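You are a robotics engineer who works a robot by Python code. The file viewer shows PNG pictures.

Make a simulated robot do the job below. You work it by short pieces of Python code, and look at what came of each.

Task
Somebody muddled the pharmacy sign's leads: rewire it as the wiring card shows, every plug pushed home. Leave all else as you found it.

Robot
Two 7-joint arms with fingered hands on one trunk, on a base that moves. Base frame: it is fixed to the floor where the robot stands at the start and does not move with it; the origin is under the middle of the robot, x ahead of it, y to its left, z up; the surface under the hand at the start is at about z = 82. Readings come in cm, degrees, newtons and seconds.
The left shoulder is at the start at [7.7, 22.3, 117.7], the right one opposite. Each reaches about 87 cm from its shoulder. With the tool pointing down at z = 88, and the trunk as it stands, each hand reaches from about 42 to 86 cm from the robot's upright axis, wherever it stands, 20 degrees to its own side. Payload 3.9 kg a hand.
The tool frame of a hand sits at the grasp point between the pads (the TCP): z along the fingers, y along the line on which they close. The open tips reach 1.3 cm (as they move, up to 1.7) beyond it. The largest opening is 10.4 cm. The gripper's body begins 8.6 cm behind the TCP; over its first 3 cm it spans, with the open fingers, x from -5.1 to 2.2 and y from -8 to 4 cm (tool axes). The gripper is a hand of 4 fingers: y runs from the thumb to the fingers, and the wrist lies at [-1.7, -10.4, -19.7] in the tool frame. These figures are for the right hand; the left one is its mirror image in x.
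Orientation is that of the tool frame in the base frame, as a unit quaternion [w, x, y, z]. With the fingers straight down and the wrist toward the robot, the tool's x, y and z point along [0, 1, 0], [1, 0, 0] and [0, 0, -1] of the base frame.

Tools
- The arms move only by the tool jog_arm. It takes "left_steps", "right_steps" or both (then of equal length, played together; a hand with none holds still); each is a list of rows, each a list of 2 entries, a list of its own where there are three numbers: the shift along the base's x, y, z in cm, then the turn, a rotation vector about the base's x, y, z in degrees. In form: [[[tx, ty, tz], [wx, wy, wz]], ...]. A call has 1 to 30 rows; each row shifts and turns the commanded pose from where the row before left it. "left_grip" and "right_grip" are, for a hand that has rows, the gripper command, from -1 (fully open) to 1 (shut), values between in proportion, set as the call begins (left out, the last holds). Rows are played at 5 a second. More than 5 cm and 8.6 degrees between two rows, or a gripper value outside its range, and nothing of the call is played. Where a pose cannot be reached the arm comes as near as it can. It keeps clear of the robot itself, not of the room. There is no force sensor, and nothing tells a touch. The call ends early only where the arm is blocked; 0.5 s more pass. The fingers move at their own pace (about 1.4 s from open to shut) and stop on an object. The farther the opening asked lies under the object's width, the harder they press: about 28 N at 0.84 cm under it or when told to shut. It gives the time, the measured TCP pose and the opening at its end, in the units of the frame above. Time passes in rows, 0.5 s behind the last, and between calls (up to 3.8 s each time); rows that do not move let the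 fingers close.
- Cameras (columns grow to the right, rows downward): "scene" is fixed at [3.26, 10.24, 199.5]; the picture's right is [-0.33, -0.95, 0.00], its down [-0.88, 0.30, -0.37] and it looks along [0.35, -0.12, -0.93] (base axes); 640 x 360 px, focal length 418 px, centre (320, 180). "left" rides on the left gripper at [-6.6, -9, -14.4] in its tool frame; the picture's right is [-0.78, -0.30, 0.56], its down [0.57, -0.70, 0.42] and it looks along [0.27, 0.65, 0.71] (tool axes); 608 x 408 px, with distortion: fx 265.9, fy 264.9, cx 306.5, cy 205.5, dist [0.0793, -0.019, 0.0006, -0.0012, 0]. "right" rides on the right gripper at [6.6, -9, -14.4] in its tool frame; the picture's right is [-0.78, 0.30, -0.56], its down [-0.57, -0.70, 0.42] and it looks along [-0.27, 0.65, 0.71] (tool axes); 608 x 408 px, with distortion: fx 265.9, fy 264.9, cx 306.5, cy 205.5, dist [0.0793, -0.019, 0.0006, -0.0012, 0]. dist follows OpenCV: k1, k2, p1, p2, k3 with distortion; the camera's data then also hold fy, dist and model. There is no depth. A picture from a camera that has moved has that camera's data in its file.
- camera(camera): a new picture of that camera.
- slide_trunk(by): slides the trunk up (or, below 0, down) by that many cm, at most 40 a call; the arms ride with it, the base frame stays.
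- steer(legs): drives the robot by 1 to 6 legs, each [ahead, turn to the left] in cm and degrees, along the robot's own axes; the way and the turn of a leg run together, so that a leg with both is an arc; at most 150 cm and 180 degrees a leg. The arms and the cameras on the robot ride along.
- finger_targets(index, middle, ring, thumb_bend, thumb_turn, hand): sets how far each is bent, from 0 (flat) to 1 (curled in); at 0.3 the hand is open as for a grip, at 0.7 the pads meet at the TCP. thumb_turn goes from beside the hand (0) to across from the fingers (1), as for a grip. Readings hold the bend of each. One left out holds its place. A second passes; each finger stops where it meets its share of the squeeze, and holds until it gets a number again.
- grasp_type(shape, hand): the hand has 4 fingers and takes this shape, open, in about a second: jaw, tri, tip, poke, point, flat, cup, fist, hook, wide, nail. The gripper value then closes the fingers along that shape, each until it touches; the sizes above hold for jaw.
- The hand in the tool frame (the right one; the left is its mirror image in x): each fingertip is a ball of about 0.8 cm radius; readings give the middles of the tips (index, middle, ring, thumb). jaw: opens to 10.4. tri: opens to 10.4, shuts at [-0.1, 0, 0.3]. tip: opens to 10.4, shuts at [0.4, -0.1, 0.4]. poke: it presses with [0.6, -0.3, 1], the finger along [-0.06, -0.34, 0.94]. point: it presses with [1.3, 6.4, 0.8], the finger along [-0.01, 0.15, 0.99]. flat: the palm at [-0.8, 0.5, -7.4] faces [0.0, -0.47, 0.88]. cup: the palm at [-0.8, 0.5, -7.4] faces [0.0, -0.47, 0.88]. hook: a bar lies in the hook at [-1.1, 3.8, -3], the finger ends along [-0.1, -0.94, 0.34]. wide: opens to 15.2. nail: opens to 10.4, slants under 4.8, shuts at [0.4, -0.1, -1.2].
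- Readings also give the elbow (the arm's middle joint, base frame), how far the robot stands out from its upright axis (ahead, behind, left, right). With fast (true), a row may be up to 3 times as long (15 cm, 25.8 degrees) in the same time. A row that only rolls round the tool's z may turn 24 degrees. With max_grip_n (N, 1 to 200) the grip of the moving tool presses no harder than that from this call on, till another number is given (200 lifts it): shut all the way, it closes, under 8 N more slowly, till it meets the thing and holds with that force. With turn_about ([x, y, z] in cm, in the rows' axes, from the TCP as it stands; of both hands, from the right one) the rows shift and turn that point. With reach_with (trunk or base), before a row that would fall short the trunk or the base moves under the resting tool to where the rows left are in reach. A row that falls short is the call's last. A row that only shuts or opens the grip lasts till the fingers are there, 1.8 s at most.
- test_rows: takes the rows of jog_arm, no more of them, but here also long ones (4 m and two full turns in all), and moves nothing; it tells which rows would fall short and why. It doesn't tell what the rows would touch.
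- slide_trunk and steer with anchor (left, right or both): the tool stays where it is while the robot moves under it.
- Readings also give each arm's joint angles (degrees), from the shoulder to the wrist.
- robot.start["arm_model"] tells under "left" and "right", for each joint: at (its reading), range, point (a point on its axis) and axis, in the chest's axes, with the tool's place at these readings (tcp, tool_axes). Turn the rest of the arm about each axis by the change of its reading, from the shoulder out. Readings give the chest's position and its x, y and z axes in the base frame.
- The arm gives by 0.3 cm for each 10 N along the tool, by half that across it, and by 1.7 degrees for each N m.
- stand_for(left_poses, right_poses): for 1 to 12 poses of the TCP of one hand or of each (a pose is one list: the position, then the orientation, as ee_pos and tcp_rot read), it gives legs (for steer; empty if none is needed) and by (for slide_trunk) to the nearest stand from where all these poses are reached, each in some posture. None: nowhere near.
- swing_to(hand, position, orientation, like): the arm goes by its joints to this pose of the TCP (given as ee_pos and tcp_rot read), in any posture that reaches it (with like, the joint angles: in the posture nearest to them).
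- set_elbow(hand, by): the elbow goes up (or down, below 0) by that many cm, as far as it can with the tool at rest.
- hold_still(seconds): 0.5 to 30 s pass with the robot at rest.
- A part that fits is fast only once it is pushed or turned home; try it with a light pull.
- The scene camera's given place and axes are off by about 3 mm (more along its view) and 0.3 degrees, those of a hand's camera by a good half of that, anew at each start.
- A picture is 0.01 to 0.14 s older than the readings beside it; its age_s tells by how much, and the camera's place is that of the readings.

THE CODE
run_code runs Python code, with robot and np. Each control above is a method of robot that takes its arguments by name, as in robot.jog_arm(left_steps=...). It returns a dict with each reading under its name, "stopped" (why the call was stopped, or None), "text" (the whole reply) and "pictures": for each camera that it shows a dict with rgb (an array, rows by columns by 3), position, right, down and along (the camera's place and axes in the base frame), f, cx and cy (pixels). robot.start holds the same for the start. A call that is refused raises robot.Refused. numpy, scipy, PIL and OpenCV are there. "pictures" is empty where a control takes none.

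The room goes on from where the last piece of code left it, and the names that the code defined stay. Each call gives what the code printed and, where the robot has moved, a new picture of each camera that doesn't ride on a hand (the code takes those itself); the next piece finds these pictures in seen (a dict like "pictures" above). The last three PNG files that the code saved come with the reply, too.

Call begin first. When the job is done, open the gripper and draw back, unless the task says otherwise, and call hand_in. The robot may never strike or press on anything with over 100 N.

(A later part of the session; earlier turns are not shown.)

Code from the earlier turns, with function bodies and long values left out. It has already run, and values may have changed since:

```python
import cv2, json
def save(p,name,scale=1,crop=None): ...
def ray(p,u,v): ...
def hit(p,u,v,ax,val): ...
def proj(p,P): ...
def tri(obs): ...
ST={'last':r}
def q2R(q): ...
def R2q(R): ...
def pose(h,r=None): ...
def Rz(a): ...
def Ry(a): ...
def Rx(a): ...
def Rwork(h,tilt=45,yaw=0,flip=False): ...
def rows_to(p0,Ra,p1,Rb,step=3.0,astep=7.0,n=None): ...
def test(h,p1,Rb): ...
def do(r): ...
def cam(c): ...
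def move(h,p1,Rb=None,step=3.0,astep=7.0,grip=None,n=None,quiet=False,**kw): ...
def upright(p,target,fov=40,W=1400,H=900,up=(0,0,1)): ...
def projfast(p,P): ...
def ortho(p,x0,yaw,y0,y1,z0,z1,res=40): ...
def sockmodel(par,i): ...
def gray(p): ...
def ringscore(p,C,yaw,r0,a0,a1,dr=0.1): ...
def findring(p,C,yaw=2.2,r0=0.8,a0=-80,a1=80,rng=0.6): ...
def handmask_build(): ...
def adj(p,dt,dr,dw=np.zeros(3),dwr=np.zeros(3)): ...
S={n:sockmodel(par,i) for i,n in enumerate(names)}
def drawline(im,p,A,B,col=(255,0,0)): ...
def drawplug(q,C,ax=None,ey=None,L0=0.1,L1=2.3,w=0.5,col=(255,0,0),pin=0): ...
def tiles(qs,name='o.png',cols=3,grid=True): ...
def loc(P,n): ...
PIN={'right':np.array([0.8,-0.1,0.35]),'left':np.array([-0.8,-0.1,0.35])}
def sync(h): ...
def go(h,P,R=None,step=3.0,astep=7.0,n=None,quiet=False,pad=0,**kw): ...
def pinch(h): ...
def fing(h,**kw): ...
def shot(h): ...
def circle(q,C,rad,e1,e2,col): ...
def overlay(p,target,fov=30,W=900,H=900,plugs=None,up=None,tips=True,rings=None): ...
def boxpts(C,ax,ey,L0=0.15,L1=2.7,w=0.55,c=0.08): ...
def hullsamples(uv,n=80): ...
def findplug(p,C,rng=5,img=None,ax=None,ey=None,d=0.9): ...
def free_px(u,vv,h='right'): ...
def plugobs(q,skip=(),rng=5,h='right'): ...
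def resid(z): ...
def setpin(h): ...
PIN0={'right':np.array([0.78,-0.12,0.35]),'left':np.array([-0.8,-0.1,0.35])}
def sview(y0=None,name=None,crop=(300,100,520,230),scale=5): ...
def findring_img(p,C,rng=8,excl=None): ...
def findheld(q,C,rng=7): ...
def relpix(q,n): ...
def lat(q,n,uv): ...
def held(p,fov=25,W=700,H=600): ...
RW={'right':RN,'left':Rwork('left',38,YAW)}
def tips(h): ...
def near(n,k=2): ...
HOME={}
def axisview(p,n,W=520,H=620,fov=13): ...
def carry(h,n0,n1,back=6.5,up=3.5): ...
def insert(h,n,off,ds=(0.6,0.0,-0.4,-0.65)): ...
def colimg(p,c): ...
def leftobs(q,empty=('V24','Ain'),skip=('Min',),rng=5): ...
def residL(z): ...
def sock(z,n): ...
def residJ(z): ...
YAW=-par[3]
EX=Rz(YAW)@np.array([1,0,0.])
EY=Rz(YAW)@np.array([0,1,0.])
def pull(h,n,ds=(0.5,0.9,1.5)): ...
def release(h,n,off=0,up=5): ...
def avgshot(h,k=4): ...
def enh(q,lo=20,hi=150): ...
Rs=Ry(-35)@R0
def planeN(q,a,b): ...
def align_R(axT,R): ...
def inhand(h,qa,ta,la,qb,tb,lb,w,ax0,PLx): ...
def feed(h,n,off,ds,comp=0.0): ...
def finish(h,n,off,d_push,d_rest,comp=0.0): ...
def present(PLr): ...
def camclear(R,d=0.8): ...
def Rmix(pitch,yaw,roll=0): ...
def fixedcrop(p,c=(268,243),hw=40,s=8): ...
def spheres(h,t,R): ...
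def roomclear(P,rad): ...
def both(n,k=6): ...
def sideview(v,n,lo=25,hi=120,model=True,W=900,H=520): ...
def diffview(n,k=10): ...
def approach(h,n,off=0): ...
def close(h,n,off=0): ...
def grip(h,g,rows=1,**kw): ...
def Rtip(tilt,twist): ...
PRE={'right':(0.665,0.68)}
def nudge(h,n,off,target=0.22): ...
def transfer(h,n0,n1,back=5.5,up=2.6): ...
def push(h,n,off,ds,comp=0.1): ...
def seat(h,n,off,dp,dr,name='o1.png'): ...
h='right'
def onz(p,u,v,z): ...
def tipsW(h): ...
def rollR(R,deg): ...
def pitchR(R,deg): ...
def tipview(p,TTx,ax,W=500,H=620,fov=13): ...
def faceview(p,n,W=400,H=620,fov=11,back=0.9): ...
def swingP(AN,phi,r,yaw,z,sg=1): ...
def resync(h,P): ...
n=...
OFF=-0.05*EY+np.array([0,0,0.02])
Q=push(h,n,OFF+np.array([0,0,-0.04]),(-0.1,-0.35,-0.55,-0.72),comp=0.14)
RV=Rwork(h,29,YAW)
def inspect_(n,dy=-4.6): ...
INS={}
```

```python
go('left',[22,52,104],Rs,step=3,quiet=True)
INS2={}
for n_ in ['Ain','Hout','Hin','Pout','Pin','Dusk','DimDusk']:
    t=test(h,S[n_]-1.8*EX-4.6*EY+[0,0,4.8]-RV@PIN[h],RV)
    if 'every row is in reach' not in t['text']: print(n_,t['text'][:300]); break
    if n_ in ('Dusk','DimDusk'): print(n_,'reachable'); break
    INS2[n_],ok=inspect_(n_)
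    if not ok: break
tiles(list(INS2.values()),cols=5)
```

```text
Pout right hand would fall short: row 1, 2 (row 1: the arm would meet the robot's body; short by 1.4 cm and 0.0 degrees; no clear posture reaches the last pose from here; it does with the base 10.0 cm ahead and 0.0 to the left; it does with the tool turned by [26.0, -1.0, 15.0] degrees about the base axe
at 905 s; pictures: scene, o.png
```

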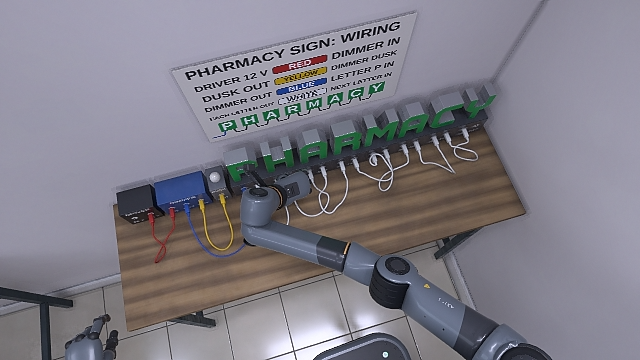

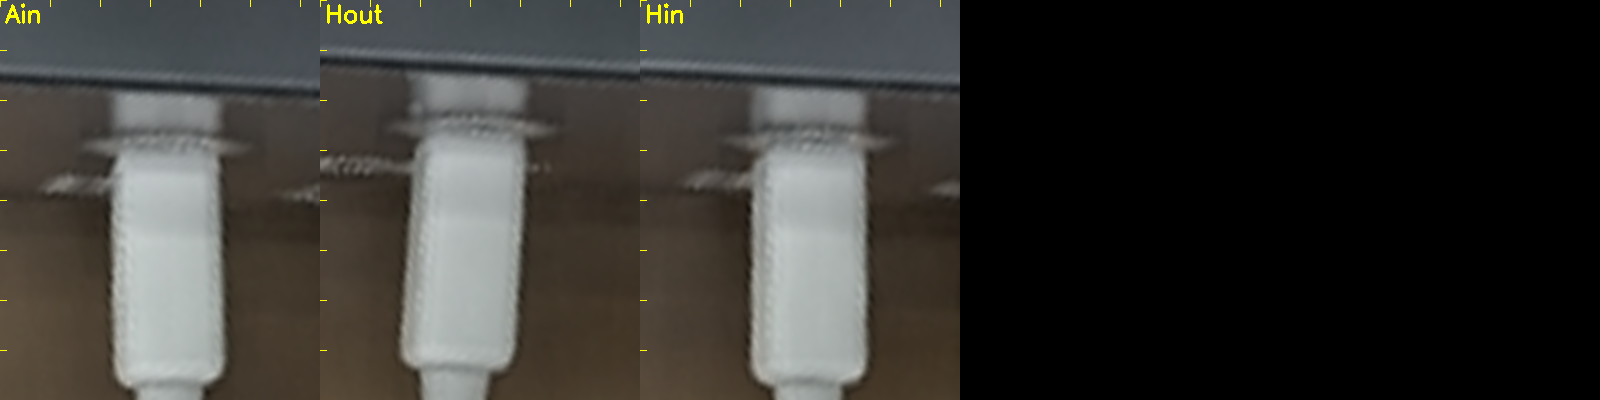

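```python
go(h,[40,-5,94],RW[h],step=2.5,astep=5,quiet=True)
resync(h,[40,-15,94])
def reseat(n,out,ds):
    off=(0.1-out)*EX+np.array([0,0,-0.15])
    if not approach(h,n,off): return
    p=close(h,n,off); a=held(p,13,400,600); print(ST['last'][h+'_width'])
    HOME[h]=HOME[h]+out*EX
    Q=push(h,n,np.zeros(3),ds,comp=0.1); tiles([a]+Q,'o1.png',cols=4)
n='Rout'; reseat(n,0.2,(-0.1,-0.35,-0.55))
```

```text
drift [-0.02 -0.02 -0.05]
right pinch [ 41.97 -15.4   92.63] meas-cmd [-0.02  0.02  0.01] rot [-0.22  0.3  -0.  ] w 2.24 elb [2.64, -23.25, 94.26]
right idx [0.88 1.88 0.39] thb [ 0.83 -1.91  0.4 ] gap 2.19 bend [0.62, 1.0, 1.0, 0.63, 0.95] w 2.24
right pinch [ 43.53 -15.33  89.41] meas-cmd [ 0.14  0.16 -0.06] rot [-0.22  0.3  -0.  ] w 2.24 elb [2.41, -23.13, 93.88]
right pinch [ 47.48 -15.61  89.51] meas-cmd [0.1  0.08 0.04] rot [-0.22  0.3  -0.  ] w 2.24 elb [5.22, -21.78, 95.84]
right pinch [ 47.46 -15.58  86.4 ] meas-cmd [ 0.08  0.11 -0.07] rot [-0.22  0.3  -0.  ] w 2.24 elb [4.43, -22.01, 95.57]
(array([0.88, 1.88, 0.39]), array([ 0.83, -1.91,  0.4 ])) [35.6, 7.3, -34.1, 71.5, -24.9, -96.1, 140.0]
right idx [0.81 1.32 0.38] thb [ 0.76 -1.23  0.36] gap 0.95 bend [0.66, 1.0, 1.0, 0.68, 0.96] w 1.06
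right idx [0.81 1.32 0.38] thb [ 0.74 -0.92  0.28] gap 0.64 bend [0.66, 1.0, 1.0, 0.7, 0.97] w 0.78
right pinch [ 47.56 -15.75  86.46] meas-cmd [ 0.18 -0.06 -0.01] rot [-0.22  0.19 -0.  ] w 0.78 elb [4.57, -22.06, 95.7]
home -1.6162532832745515 -4.077343997181128e-17 -0.13731809230449699 (array([0.75, 1.5 , 0.39]), array([ 0.83, -0.93,  0.27]))
0.78
right pinch [ 47.6  -15.62  86.53] meas-cmd [-0.06  0.02  0.05] rot [-0.14  0.3  -0.22] w 0.78 elb [4.69, -21.96, 95.55]
-0.1 (array([0.75, 1.5 , 0.39]), array([ 0.71, -0.95,  0.27]))
right pinch [ 47.62 -15.69  86.44] meas-cmd [-0.29 -0.06 -0.04] rot [-0.11  0.3  -0.33] w 0.81 elb [4.87, -21.92, 95.87]
-0.35 (array([0.75, 1.5 , 0.39]), array([ 0.71, -0.95,  0.27]))
right pinch [ 47.82 -15.73  86.54] meas-cmd [-0.29 -0.11  0.06] rot [-0.11  0.3  -0.33] w 0.81 elb [4.92, -21.95, 95.43]
-0.55 (array([0.75, 1.5 , 0.39]), array([ 0.71, -0.95,  0.27]))
at 921 s; pictures: scene, o.png, o1.png
```

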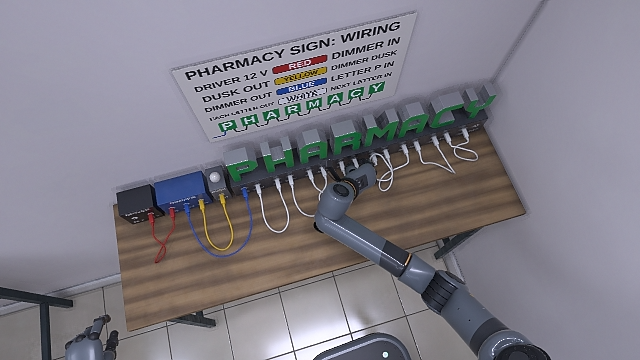

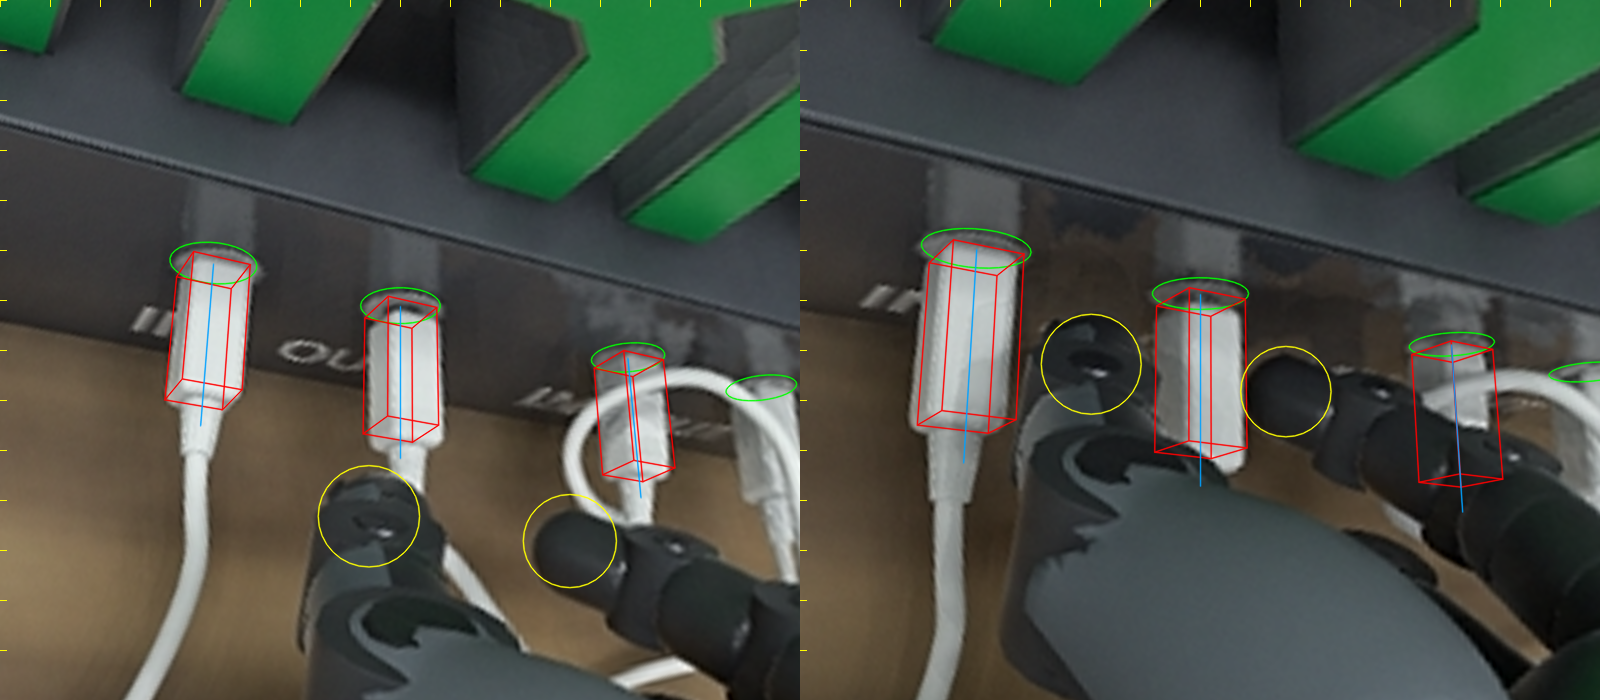

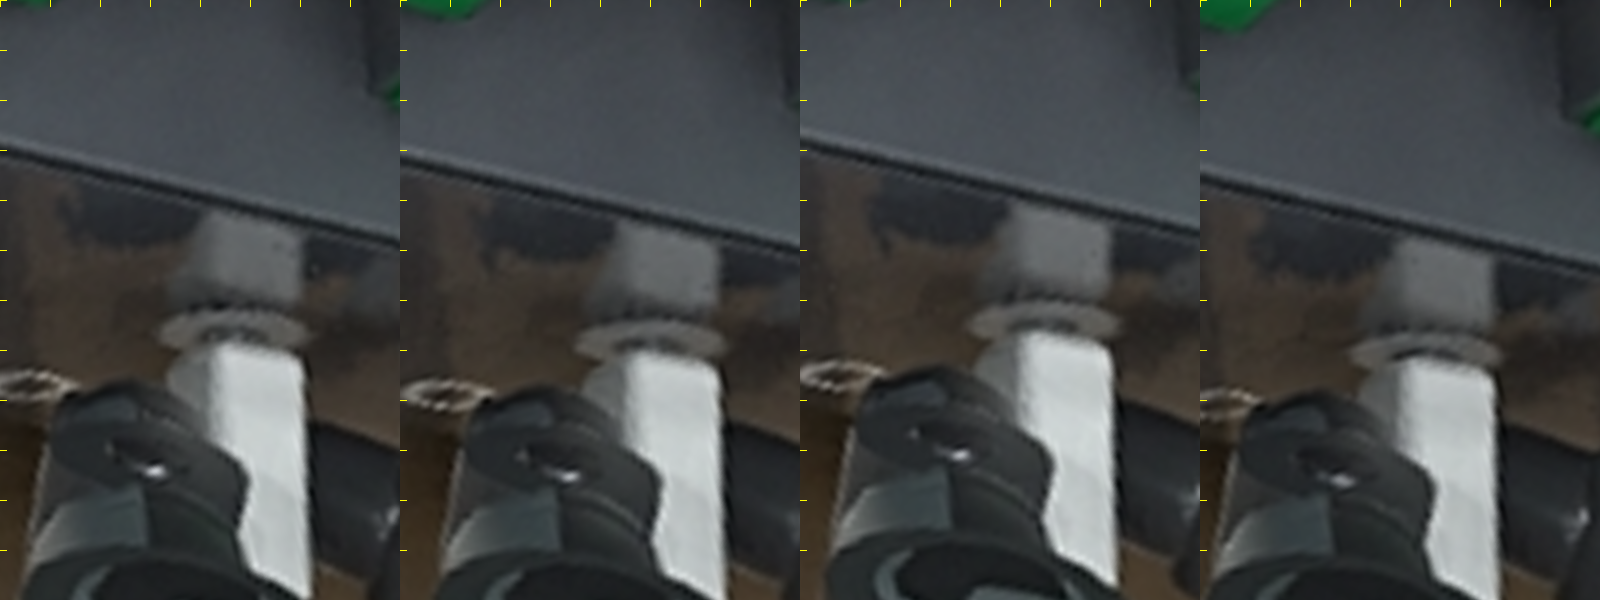

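```python
Q=push(h,n,np.zeros(3),(-0.72,-0.88),comp=0.16); tiles(Q,'o1.png',cols=2)
```

```text
right pinch [ 47.99 -15.64  86.42] meas-cmd [-0.3  -0.07 -0.07] rot [-0.1   0.55 -0.33] w 0.81 elb [4.98, -21.23, 95.67]
-0.72 (array([0.75, 1.5 , 0.39]), array([ 0.71, -0.95,  0.27]))
right pinch [ 48.07 -15.74  86.52] meas-cmd [-0.38 -0.16  0.03] rot [-0.1   0.55 -0.33] w 0.78 elb [5.23, -21.7, 95.95]
-0.88 (array([0.75, 1.5 , 0.39]), array([ 0.6 , -0.85,  0.28]))
at 922 s; pictures: scene, o1.png
```

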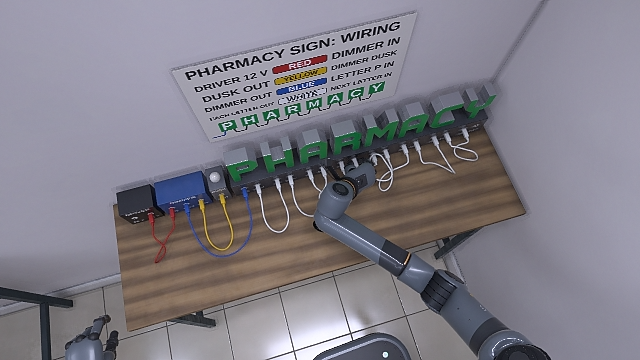

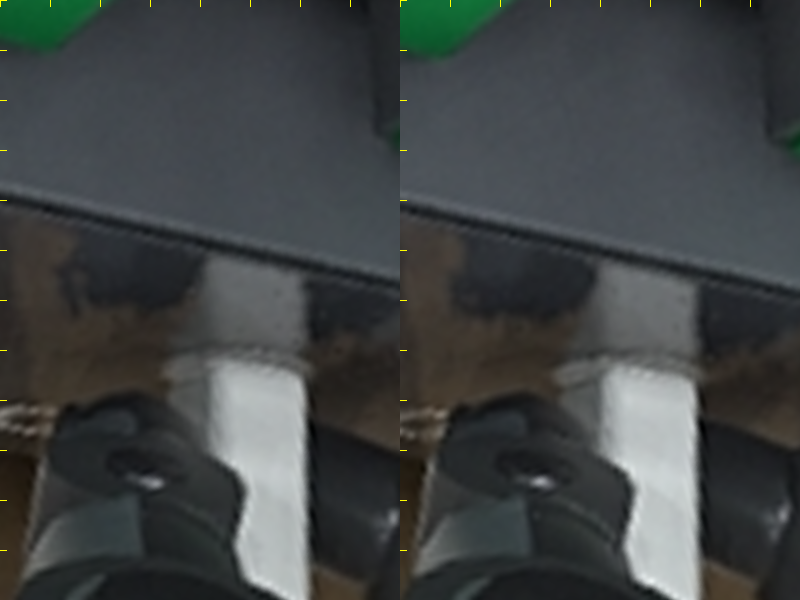

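```python
seat(h,n,0.1*EY,-0.92,-0.45,'o2.png')
go(h,[40,-17,94],RW[h],step=2.5,quiet=True)
n='Bout'; reseat(n,0.08,(-0.3,-0.6,-0.8))
```

```text
right pinch [ 48.12 -15.73  86.53] meas-cmd [-0.37 -0.14  0.04] rot [-0.35  0.56 -0.29] w 0.78 elb [5.23, -21.7, 95.95]
right idx [0.94 2.21 0.44] thb [ 0.31 -2.07  0.38] gap 2.73 bend [0.59, 1.0, 1.0, 0.63, 0.99] w 2.9
right idx [0.81 1.81 0.43] thb [ 0.78 -1.93  0.29] gap 2.14 bend [0.62, 1.0, 1.0, 0.62, 0.95] w 2.18
right pinch [ 41.17 -35.22  92.66] meas-cmd [ 0.16 -0.23  0.04] rot [-0.26  0.19  0.11] w 2.18 elb [-2.95, -33.48, 93.41]
right idx [0.81 1.81 0.43] thb [ 0.78 -1.93  0.29] gap 2.14 bend [0.62, 1.0, 1.0, 0.62, 0.95] w 2.18
right pinch [ 42.63 -34.98  89.54] meas-cmd [0.1  0.09 0.07] rot [-0.26  0.19  0.11] w 2.18 elb [-2.75, -33.25, 93.48]
right pinch [ 46.5  -35.15  89.64] meas-cmd [-0.03  0.12  0.17] rot [-0.26  0.19  0.11] w 2.18 elb [0.6, -32.41, 95.03]
right pinch [ 46.48 -35.34  86.46] meas-cmd [-0.05 -0.07 -0.01] rot [-0.26  0.19  0.11] w 2.18 elb [-0.02, -32.35, 94.36]
(array([0.81, 1.81, 0.43]), array([ 0.78, -1.93,  0.29])) [23.6, 24.5, -20.5, 83.9, -18.4, -84.5, 128.0]
right idx [0.86 1.43 0.39] thb [ 0.84 -1.22  0.26] gap 1.05 bend [0.65, 1.0, 1.0, 0.68, 0.96] w 1.06
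right idx [0.86 1.2  0.38] thb [ 0.69 -1.06  0.23] gap 0.67 bend [0.67, 1.0, 1.0, 0.68, 0.97] w 0.77
right pinch [ 46.64 -35.42  86.47] meas-cmd [ 0.12 -0.16 -0.  ] rot [-0.18  0.3  -0.11] w 0.77 elb [-0.27, -32.04, 94.15]
home -1.5116448201576924 -4.8993192023663794e-15 -0.11761782346432881 (array([0.86, 1.2 , 0.38]), array([ 0.75, -1.04,  0.23]))
0.77
right pinch [ 46.62 -35.41  86.54] meas-cmd [-0.25 -0.21  0.04] rot [-0.25  0.3  -0.26] w 0.76 elb [-0.15, -31.83, 94.44]
-0.3 (array([0.85, 1.3 , 0.43]), array([ 0.75, -1.04,  0.23]))
right pinch [ 46.72 -35.32  86.56] meas-cmd [-0.45 -0.13  0.05] rot [-0.21  0.41 -0.37] w 0.76 elb [0.21, -32.1, 94.64]
-0.6 (array([0.89, 1.2 , 0.46]), array([ 0.58, -0.98,  0.34]))
right pinch [ 46.89 -35.41  86.58] meas-cmd [-0.48 -0.21  0.07] rot [-0.21  0.41 -0.37] w 0.76 elb [0.49, -31.88, 94.62]
-0.8 (array([0.73, 1.38, 0.41]), array([ 0.58, -0.98,  0.18]))
at 941 s; pictures: scene, o2.png, o.png, o1.png
```

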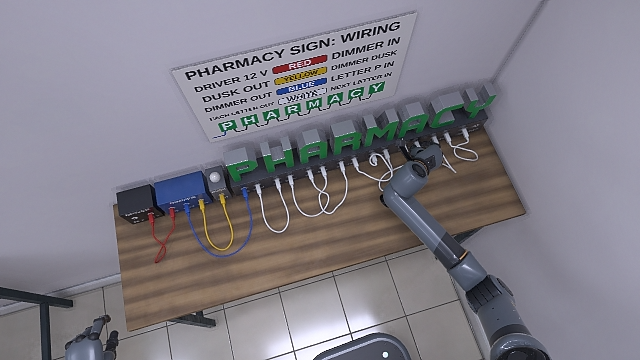

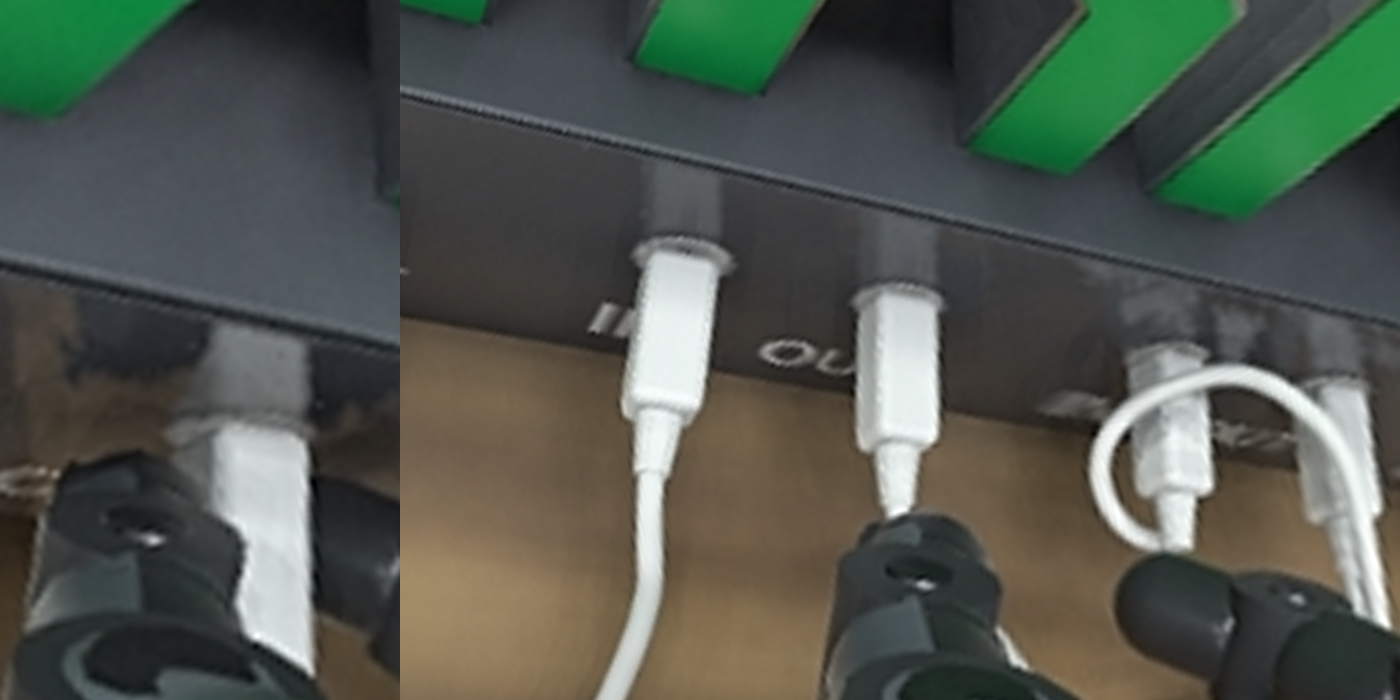

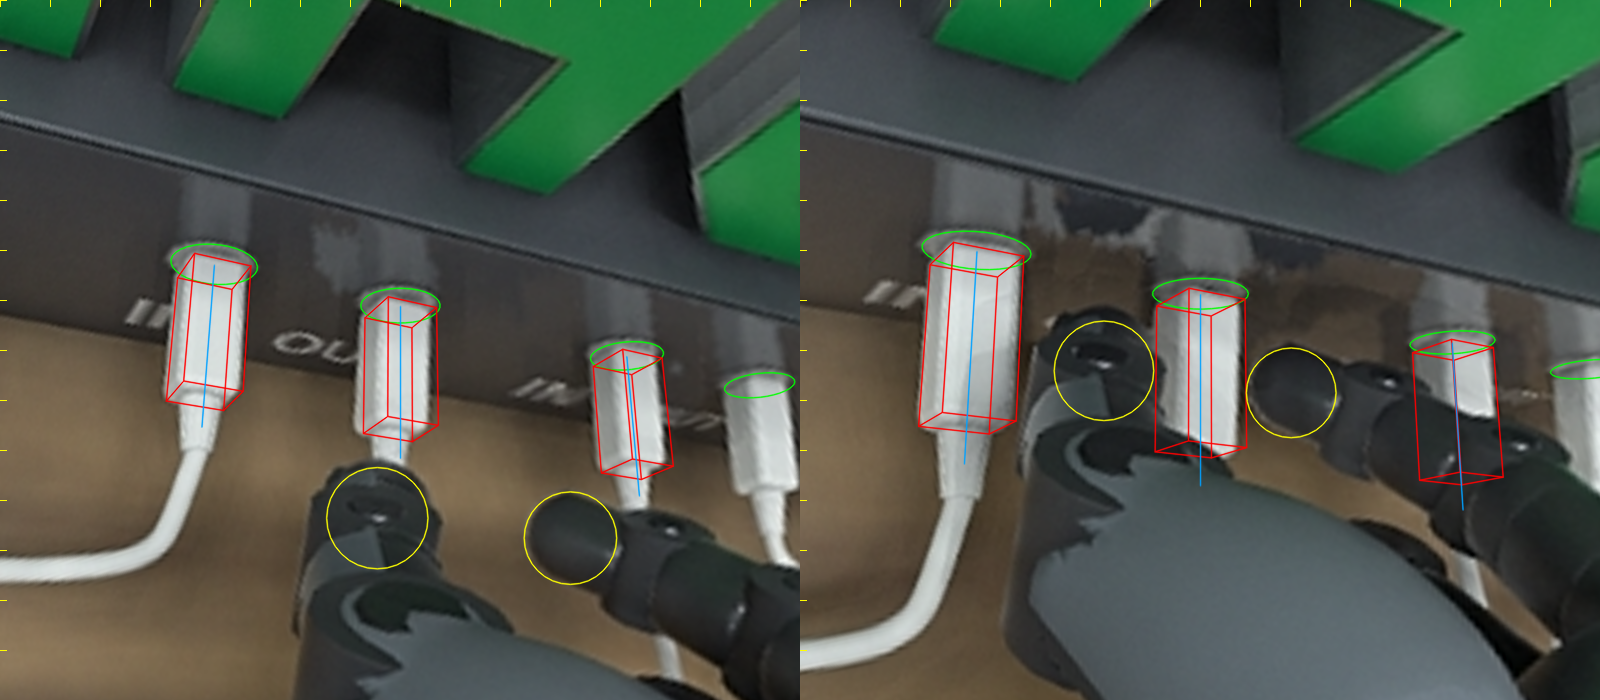

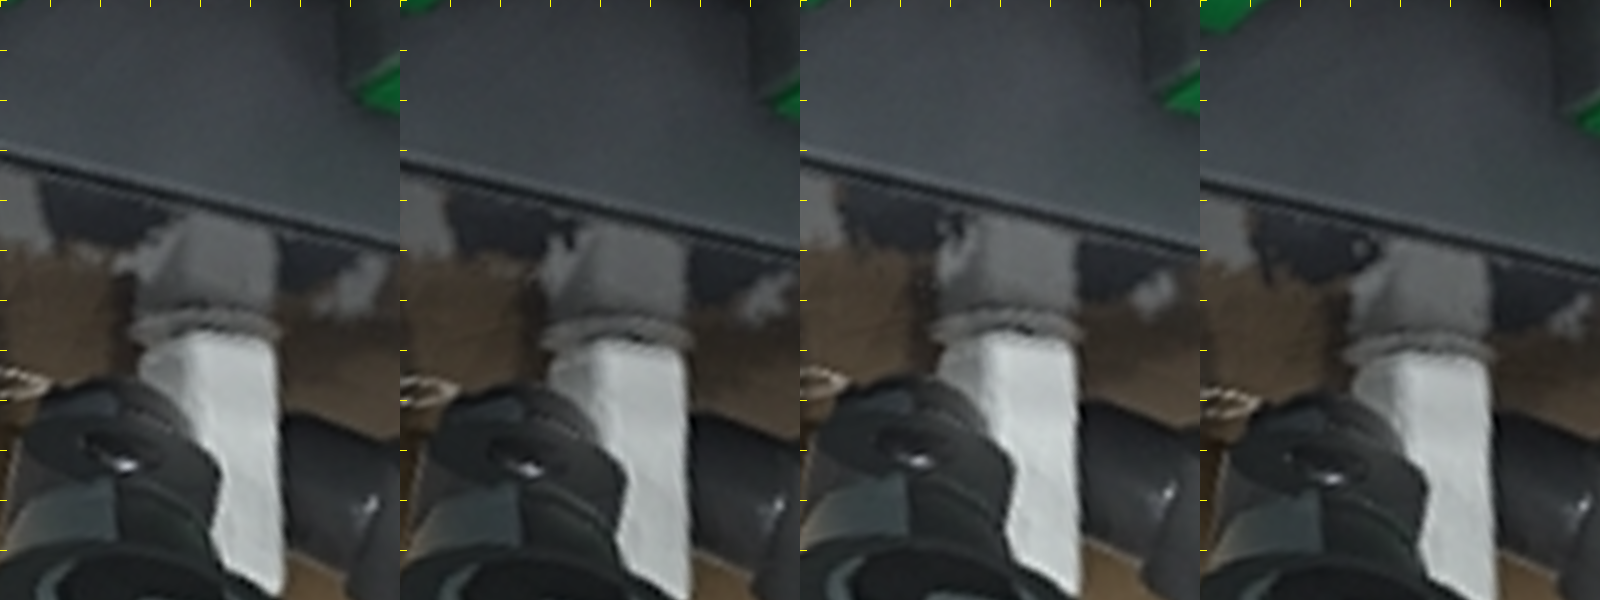

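```python
Q=push(h,n,0.2*EY,(-0.8,-0.95,-1.05),comp=0.1); tiles(Q,'o1.png',cols=3)
```

```text
right pinch [ 46.91 -35.29  86.63] meas-cmd [-0.47 -0.28  0.12] rot [-0.17  0.41 -0.48] w 0.76 elb [0.13, -31.69, 94.8]
-0.8 (array([0.73, 1.38, 0.41]), array([ 0.57, -0.92,  0.26]))
right pinch [ 47.04 -35.33  86.58] meas-cmd [-0.49 -0.31  0.08] rot [-0.28  0.41 -0.51] w 0.77 elb [0.39, -31.96, 94.62]
-0.95 (array([0.73, 1.38, 0.41]), array([ 0.51, -0.89,  0.14]))
right pinch [ 47.14 -35.32  86.46] meas-cmd [-0.49 -0.3  -0.04] rot [-0.28  0.41 -0.51] w 0.77 elb [0.67, -31.7, 94.85]
-1.05 (array([0.73, 1.38, 0.41]), array([ 0.51, -0.89,  0.14]))
at 942 s; pictures: scene, o1.png
```

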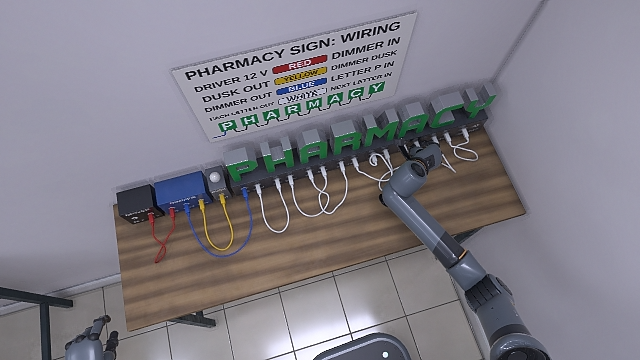

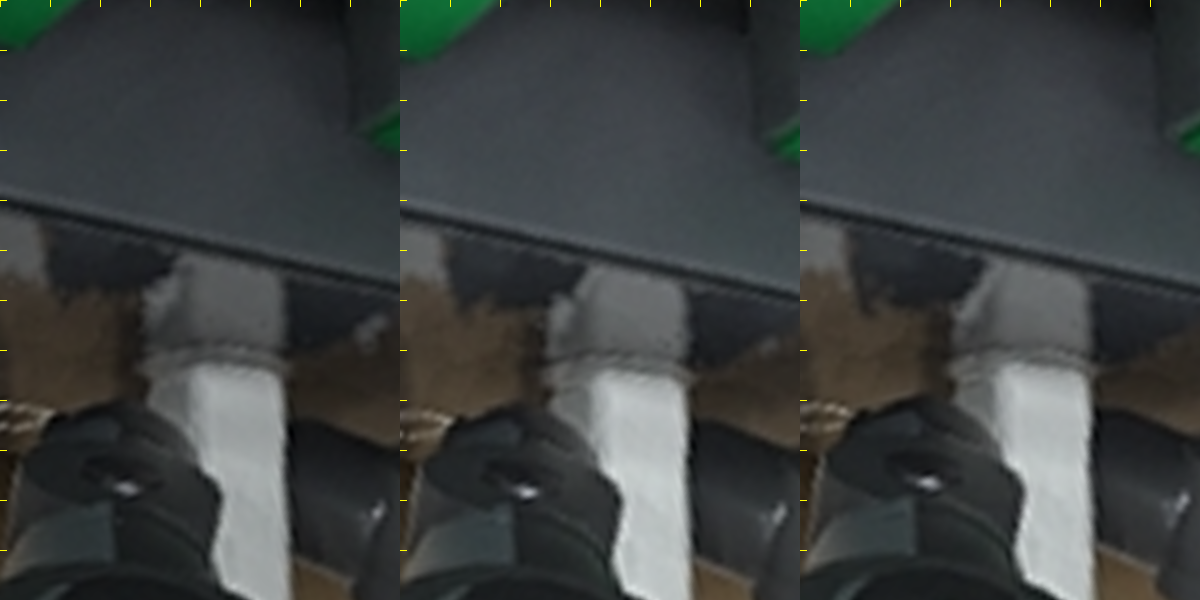

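```python
def softrel(n,dr,off=0):
    go(h,S[n]+HOME[h]-dr*EX+off,step=0.12,quiet=True)
    fing(h,index=PRE[h][0],thumb_bend=PRE[h][1])
    fing(h,index=0.635,thumb_bend=0.65)
    PIN[h]=PIN0[h].copy(); P=pinch(h)
    print('rel lateral',(P-S[n])@EY)
    P=P-((P-S[n])@EY)*EY*0.8
    go(h,P,step=0.15,quiet=True)
    go(h,P+[0,0,2.5]-0.3*EX,step=0.6,quiet=True)
    go(h,P+[0,0,5]-5.5*EX,RW[h],step=2,quiet=True)
    return upright(avgshot(h,2),S[n]-EX,40,1000,600,up=EX)
save(softrel(n,-0.5),'o2.png')
go(h,[39,-45,94],RW[h],step=2.5,quiet=True)
n='Yin'; reseat(n,0.08,(-0.3,-0.6,-0.8))
```

```text
right idx [0.82 1.42 0.37] thb [ 0.44 -1.17  0.36] gap 1.02 bend [0.65, 1.0, 1.0, 0.66, 0.99] w 1.1
right idx [0.75 1.51 0.4 ] thb [ 0.56 -1.38  0.41] gap 1.30 bend [0.63, 1.0, 1.0, 0.67, 0.98] w 1.44
rel lateral 0.1899999999999913
right pinch [ 40.29 -50.56  92.67] meas-cmd [0.06 0.01 0.05] rot [-0.04  0.3   0.18] w 1.77 elb [-6.14, -38.92, 95.61]
right idx [0.74 1.84 0.4 ] thb [ 0.87 -1.89  0.32] gap 2.13 bend [0.62, 1.0, 1.0, 0.62, 0.95] w 2.17
right pinch [ 42.02 -50.52  89.49] meas-cmd [0.27 0.12 0.02] rot [-0.11  0.3   0.03] w 2.17 elb [-5.44, -38.44, 95.49]
right pinch [ 45.86 -50.99  89.35] meas-cmd [ 0.11 -0.15 -0.12] rot [-0.26  0.3   0.1 ] w 2.17 elb [-1.84, -37.63, 96.42]
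right pinch [ 45.79 -50.82  86.41] meas-cmd [ 0.04  0.02 -0.06] rot [-0.26  0.3   0.1 ] w 2.17 elb [-2.18, -36.93, 96.1]
(array([0.74, 1.84, 0.4 ]), array([ 0.87, -1.89,  0.32])) [20.0, 33.5, -7.7, 77.9, -10.1, -70.0, 117.8]
right idx [0.88 1.41 0.42] thb [ 0.83 -1.17  0.26] gap 0.99 bend [0.65, 1.0, 1.0, 0.66, 0.96] w 1.04
right idx [0.77 1.31 0.38] thb [ 0.84 -0.93  0.49] gap 0.64 bend [0.66, 1.0, 1.0, 0.7, 0.97] w 0.8
right pinch [ 45.84 -50.92  86.46] meas-cmd [ 0.1  -0.08 -0.01] rot [-0.15  0.19  0.14] w 0.8 elb [-2.15, -36.99, 95.63]
home -1.4079685057571454 -6.337019957311083e-15 -0.20158937717343406 (array([0.76, 1.37, 0.44]), array([ 0.75, -0.94,  0.35]))
0.8
right pinch [ 45.96 -50.9   86.49] meas-cmd [-0.24 -0.11  0.07] rot [-0.14  0.3  -0.22] w 0.79 elb [-1.8, -36.75, 95.88]
-0.3 (array([0.76, 1.37, 0.44]), array([ 0.68, -0.94,  0.45]))
right pinch [ 46.14 -51.01  86.57] meas-cmd [-0.36 -0.23  0.14] rot [-0.25  0.45 -0.26] w 0.79 elb [-1.7, -36.88, 95.96]
-0.6 (array([0.76, 1.37, 0.44]), array([ 0.68, -0.94,  0.45]))
right pinch [ 46.16 -50.98  86.53] meas-cmd [-0.54 -0.19  0.1 ] rot [-0.39  0.45 -0.18] w 0.79 elb [-1.57, -36.74, 95.94]
-0.8 (array([0.76, 1.37, 0.44]), array([ 0.59, -0.82,  0.45]))
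at 962 s; pictures: scene, o2.png, o.png, o1.png
```

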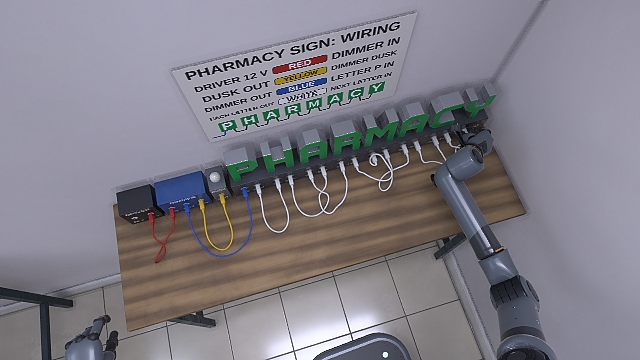

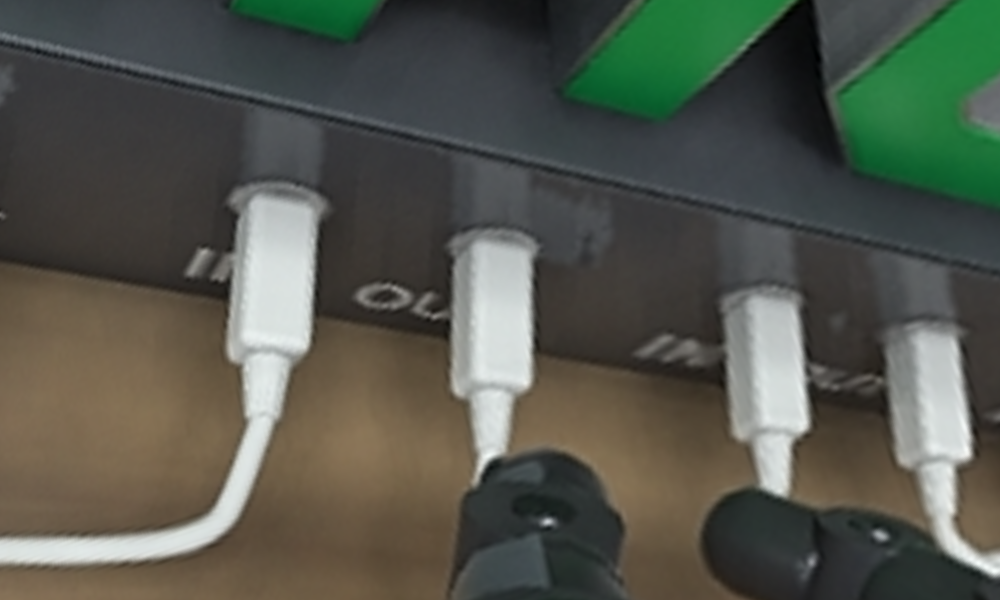

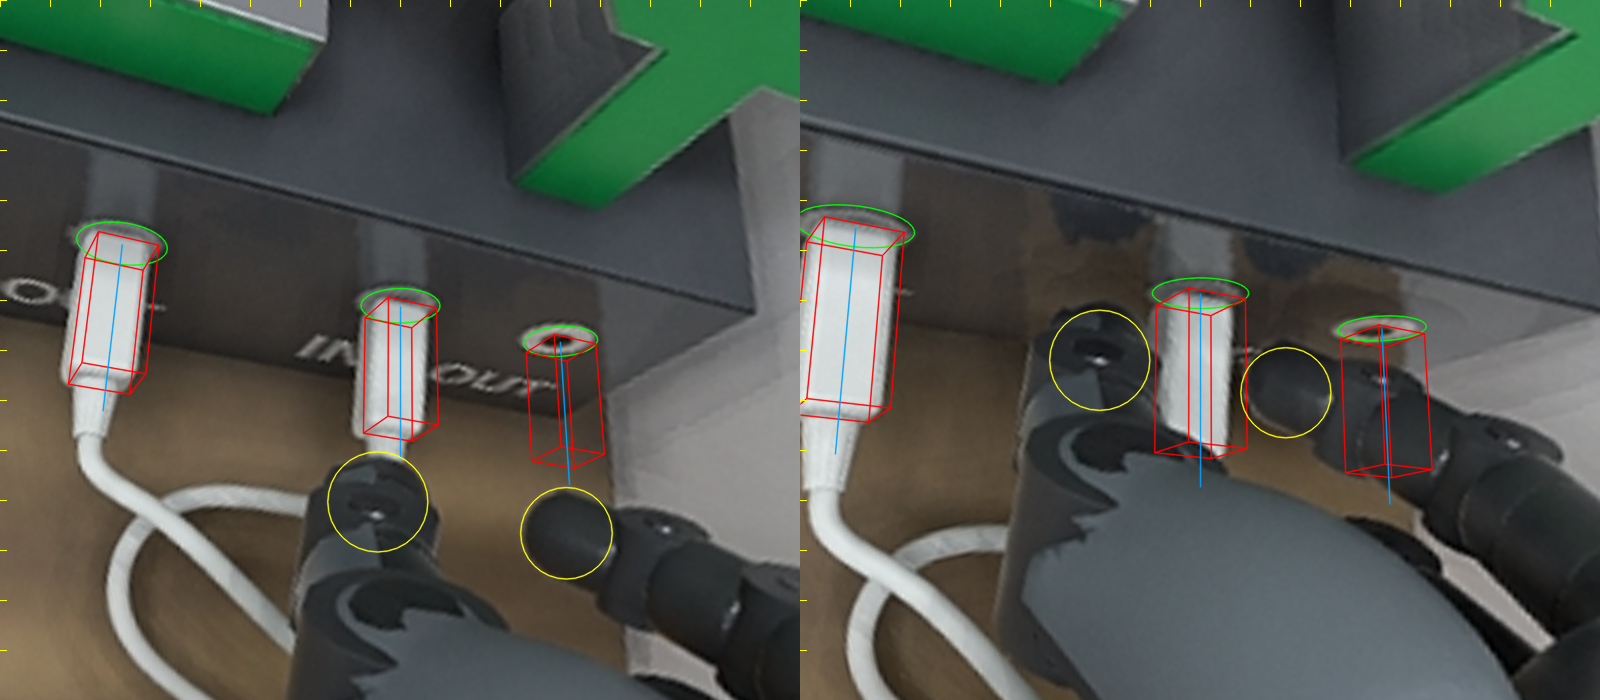

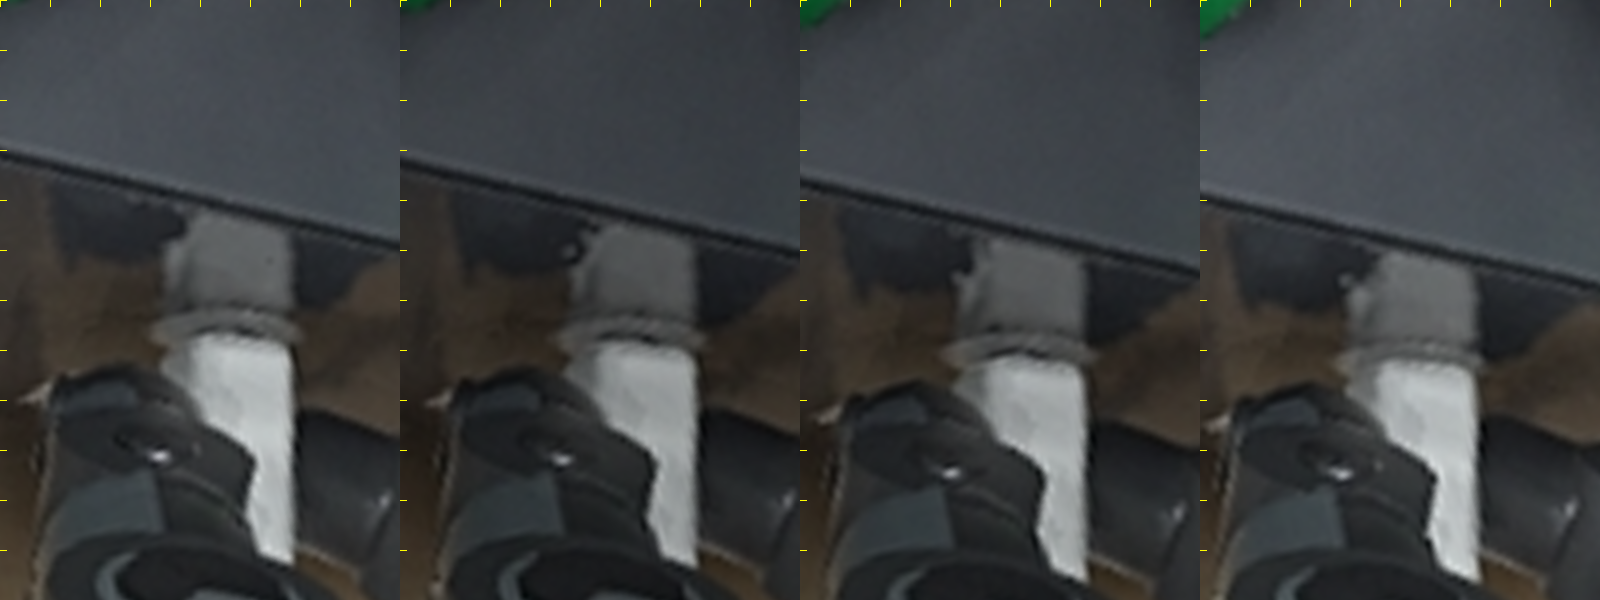

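```python
Q=push(h,n,0.12*EY,(-0.92,-1.02),comp=0.1); tiles(Q,'o1.png',cols=2)
softrel(n,-0.45)
INS={}
for n_ in ['Yin','Cout','Cin','Bout','Bin','Mout','Min','Rout','Rin','Aout']:
    INS[n_],ok=inspect_(n_)
    if not ok: break
tiles(list(INS.values()),cols=5)
```

```text
right pinch [ 46.2  -50.94  86.54] meas-cmd [-0.62 -0.26  0.12] rot [-0.36  0.31 -0.29] w 0.76 elb [-1.51, -36.58, 96.03]
-0.92 (array([0.76, 1.37, 0.44]), array([ 0.59, -0.82,  0.45]))
right pinch [ 46.31 -50.9   86.55] meas-cmd [-0.61 -0.22  0.13] rot [-0.32  0.3  -0.4 ] w 0.76 elb [-1.36, -36.66, 96.39]
-1.02 (array([0.76, 1.37, 0.44]), array([ 0.59, -0.82,  0.45]))
right idx [0.71 1.4  0.32] thb [ 0.76 -1.11  0.47] gap 0.91 bend [0.66, 1.0, 1.0, 0.7, 0.97] w 0.99
right idx [0.83 1.79 0.28] thb [ 0.83 -2.08  0.49] gap 2.28 bend [0.64, 1.0, 1.0, 0.68, 0.96] w 2.24
rel lateral 0.3099999999999971
at 980 s; pictures: scene, o1.png, o.png
```

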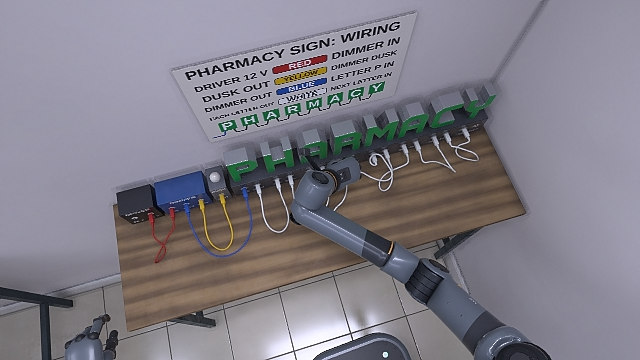

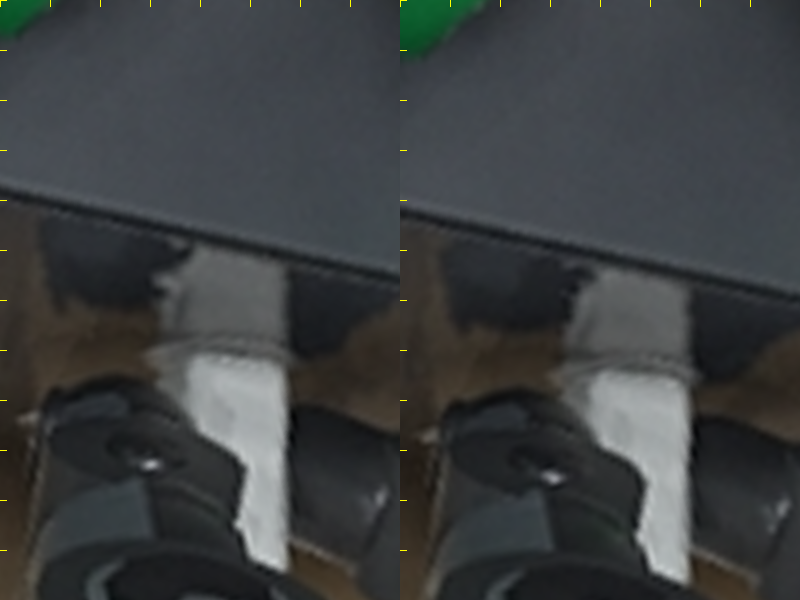

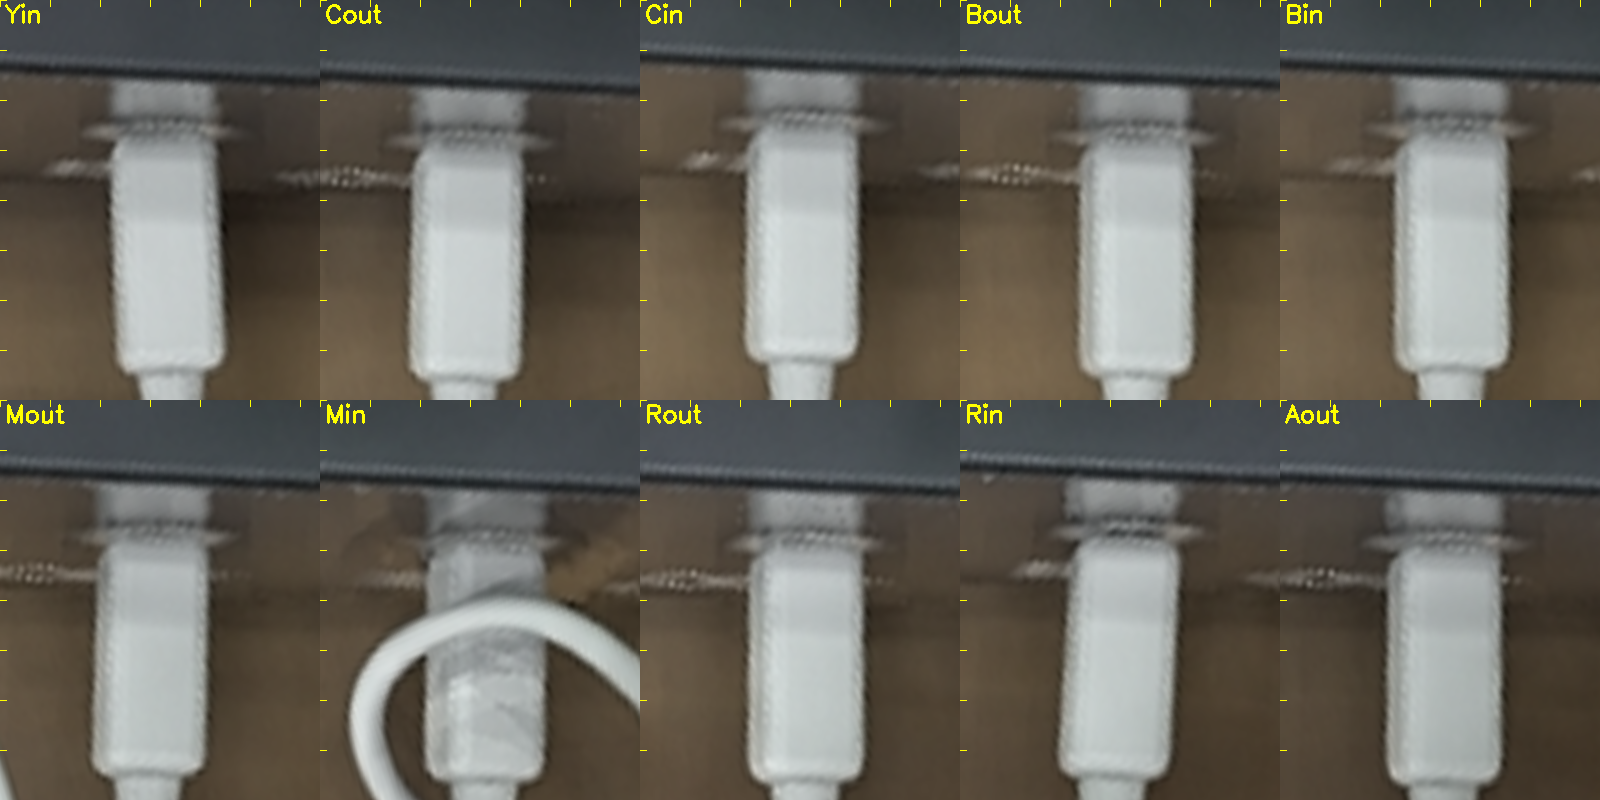

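```python
go(h,[41,-11,94],RW[h],step=2.5,astep=5,quiet=True)
n='Rin'; reseat(n,0.06,(-0.3,-0.6,-0.8))
```

```text
right pinch [ 42.35 -11.47  92.59] meas-cmd [ 0.16 -0.04 -0.04] rot [ 0.33  0.54 -0.18] w 1.83 elb [4.1, -21.67, 95.04]
right idx [0.74 1.82 0.35] thb [ 0.77 -1.9   0.33] gap 2.12 bend [0.62, 1.0, 1.0, 0.63, 0.95] w 2.22
right pinch [ 43.79 -11.48  89.41] meas-cmd [ 0.06  0.02 -0.06] rot [ 0.18  0.18 -0.11] w 2.22 elb [3.9, -21.25, 95.0]
right pinch [ 47.83 -11.66  89.44] meas-cmd [ 0.11  0.04 -0.03] rot [ 0.18  0.29 -0.11] w 2.22 elb [6.33, -19.97, 97.03]
right pinch [ 47.74 -11.66  86.48] meas-cmd [0.02 0.05 0.01] rot [ 0.33  0.29 -0.18] w 2.2 elb [5.91, -20.05, 96.67]
(array([0.74, 1.82, 0.35]), array([ 0.77, -1.9 ,  0.33])) [39.9, 4.3, -37.8, 66.3, -22.4, -97.8, 144.2]
right idx [0.83 1.39 0.42] thb [ 0.84 -1.17  0.28] gap 0.96 bend [0.65, 1.0, 1.0, 0.68, 0.96] w 1.08
right idx [0.78 1.32 0.47] thb [ 0.86 -0.93  0.3 ] gap 0.66 bend [0.65, 1.0, 1.0, 0.7, 0.96] w 0.8
right pinch [ 47.81 -11.82  86.43] meas-cmd [ 0.09 -0.12 -0.04] rot [ 0.22  0.29 -0.22] w 0.8 elb [5.83, -20.09, 96.86]
home -1.4069314182193362 -1.1073435646308233e-15 -0.15295391736322017 (array([0.83, 1.34, 0.52]), array([ 0.71, -0.87,  0.34]))
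0.8
right pinch [ 47.94 -11.73  86.49] meas-cmd [-0.19 -0.09  0.02] rot [ 0.15  0.55 -0.36] w 0.79 elb [5.94, -19.67, 96.86]
-0.3 (array([0.83, 1.34, 0.52]), array([ 0.71, -0.87,  0.34]))
right pinch [ 48.06 -11.78  86.48] meas-cmd [-0.37 -0.15  0.01] rot [ 0.15  0.55 -0.36] w 0.78 elb [6.26, -19.81, 97.21]
-0.6 (array([0.83, 1.34, 0.52]), array([ 0.71, -0.87,  0.34]))
right pinch [ 48.28 -11.76  86.53] meas-cmd [-0.35 -0.11  0.06] rot [ 0.05  0.55 -0.4 ] w 0.78 elb [6.37, -19.35, 96.9]
-0.8 (array([0.83, 1.34, 0.52]), array([ 0.78, -0.84,  0.31]))
at 992 s; pictures: scene, o.png, o1.png
```

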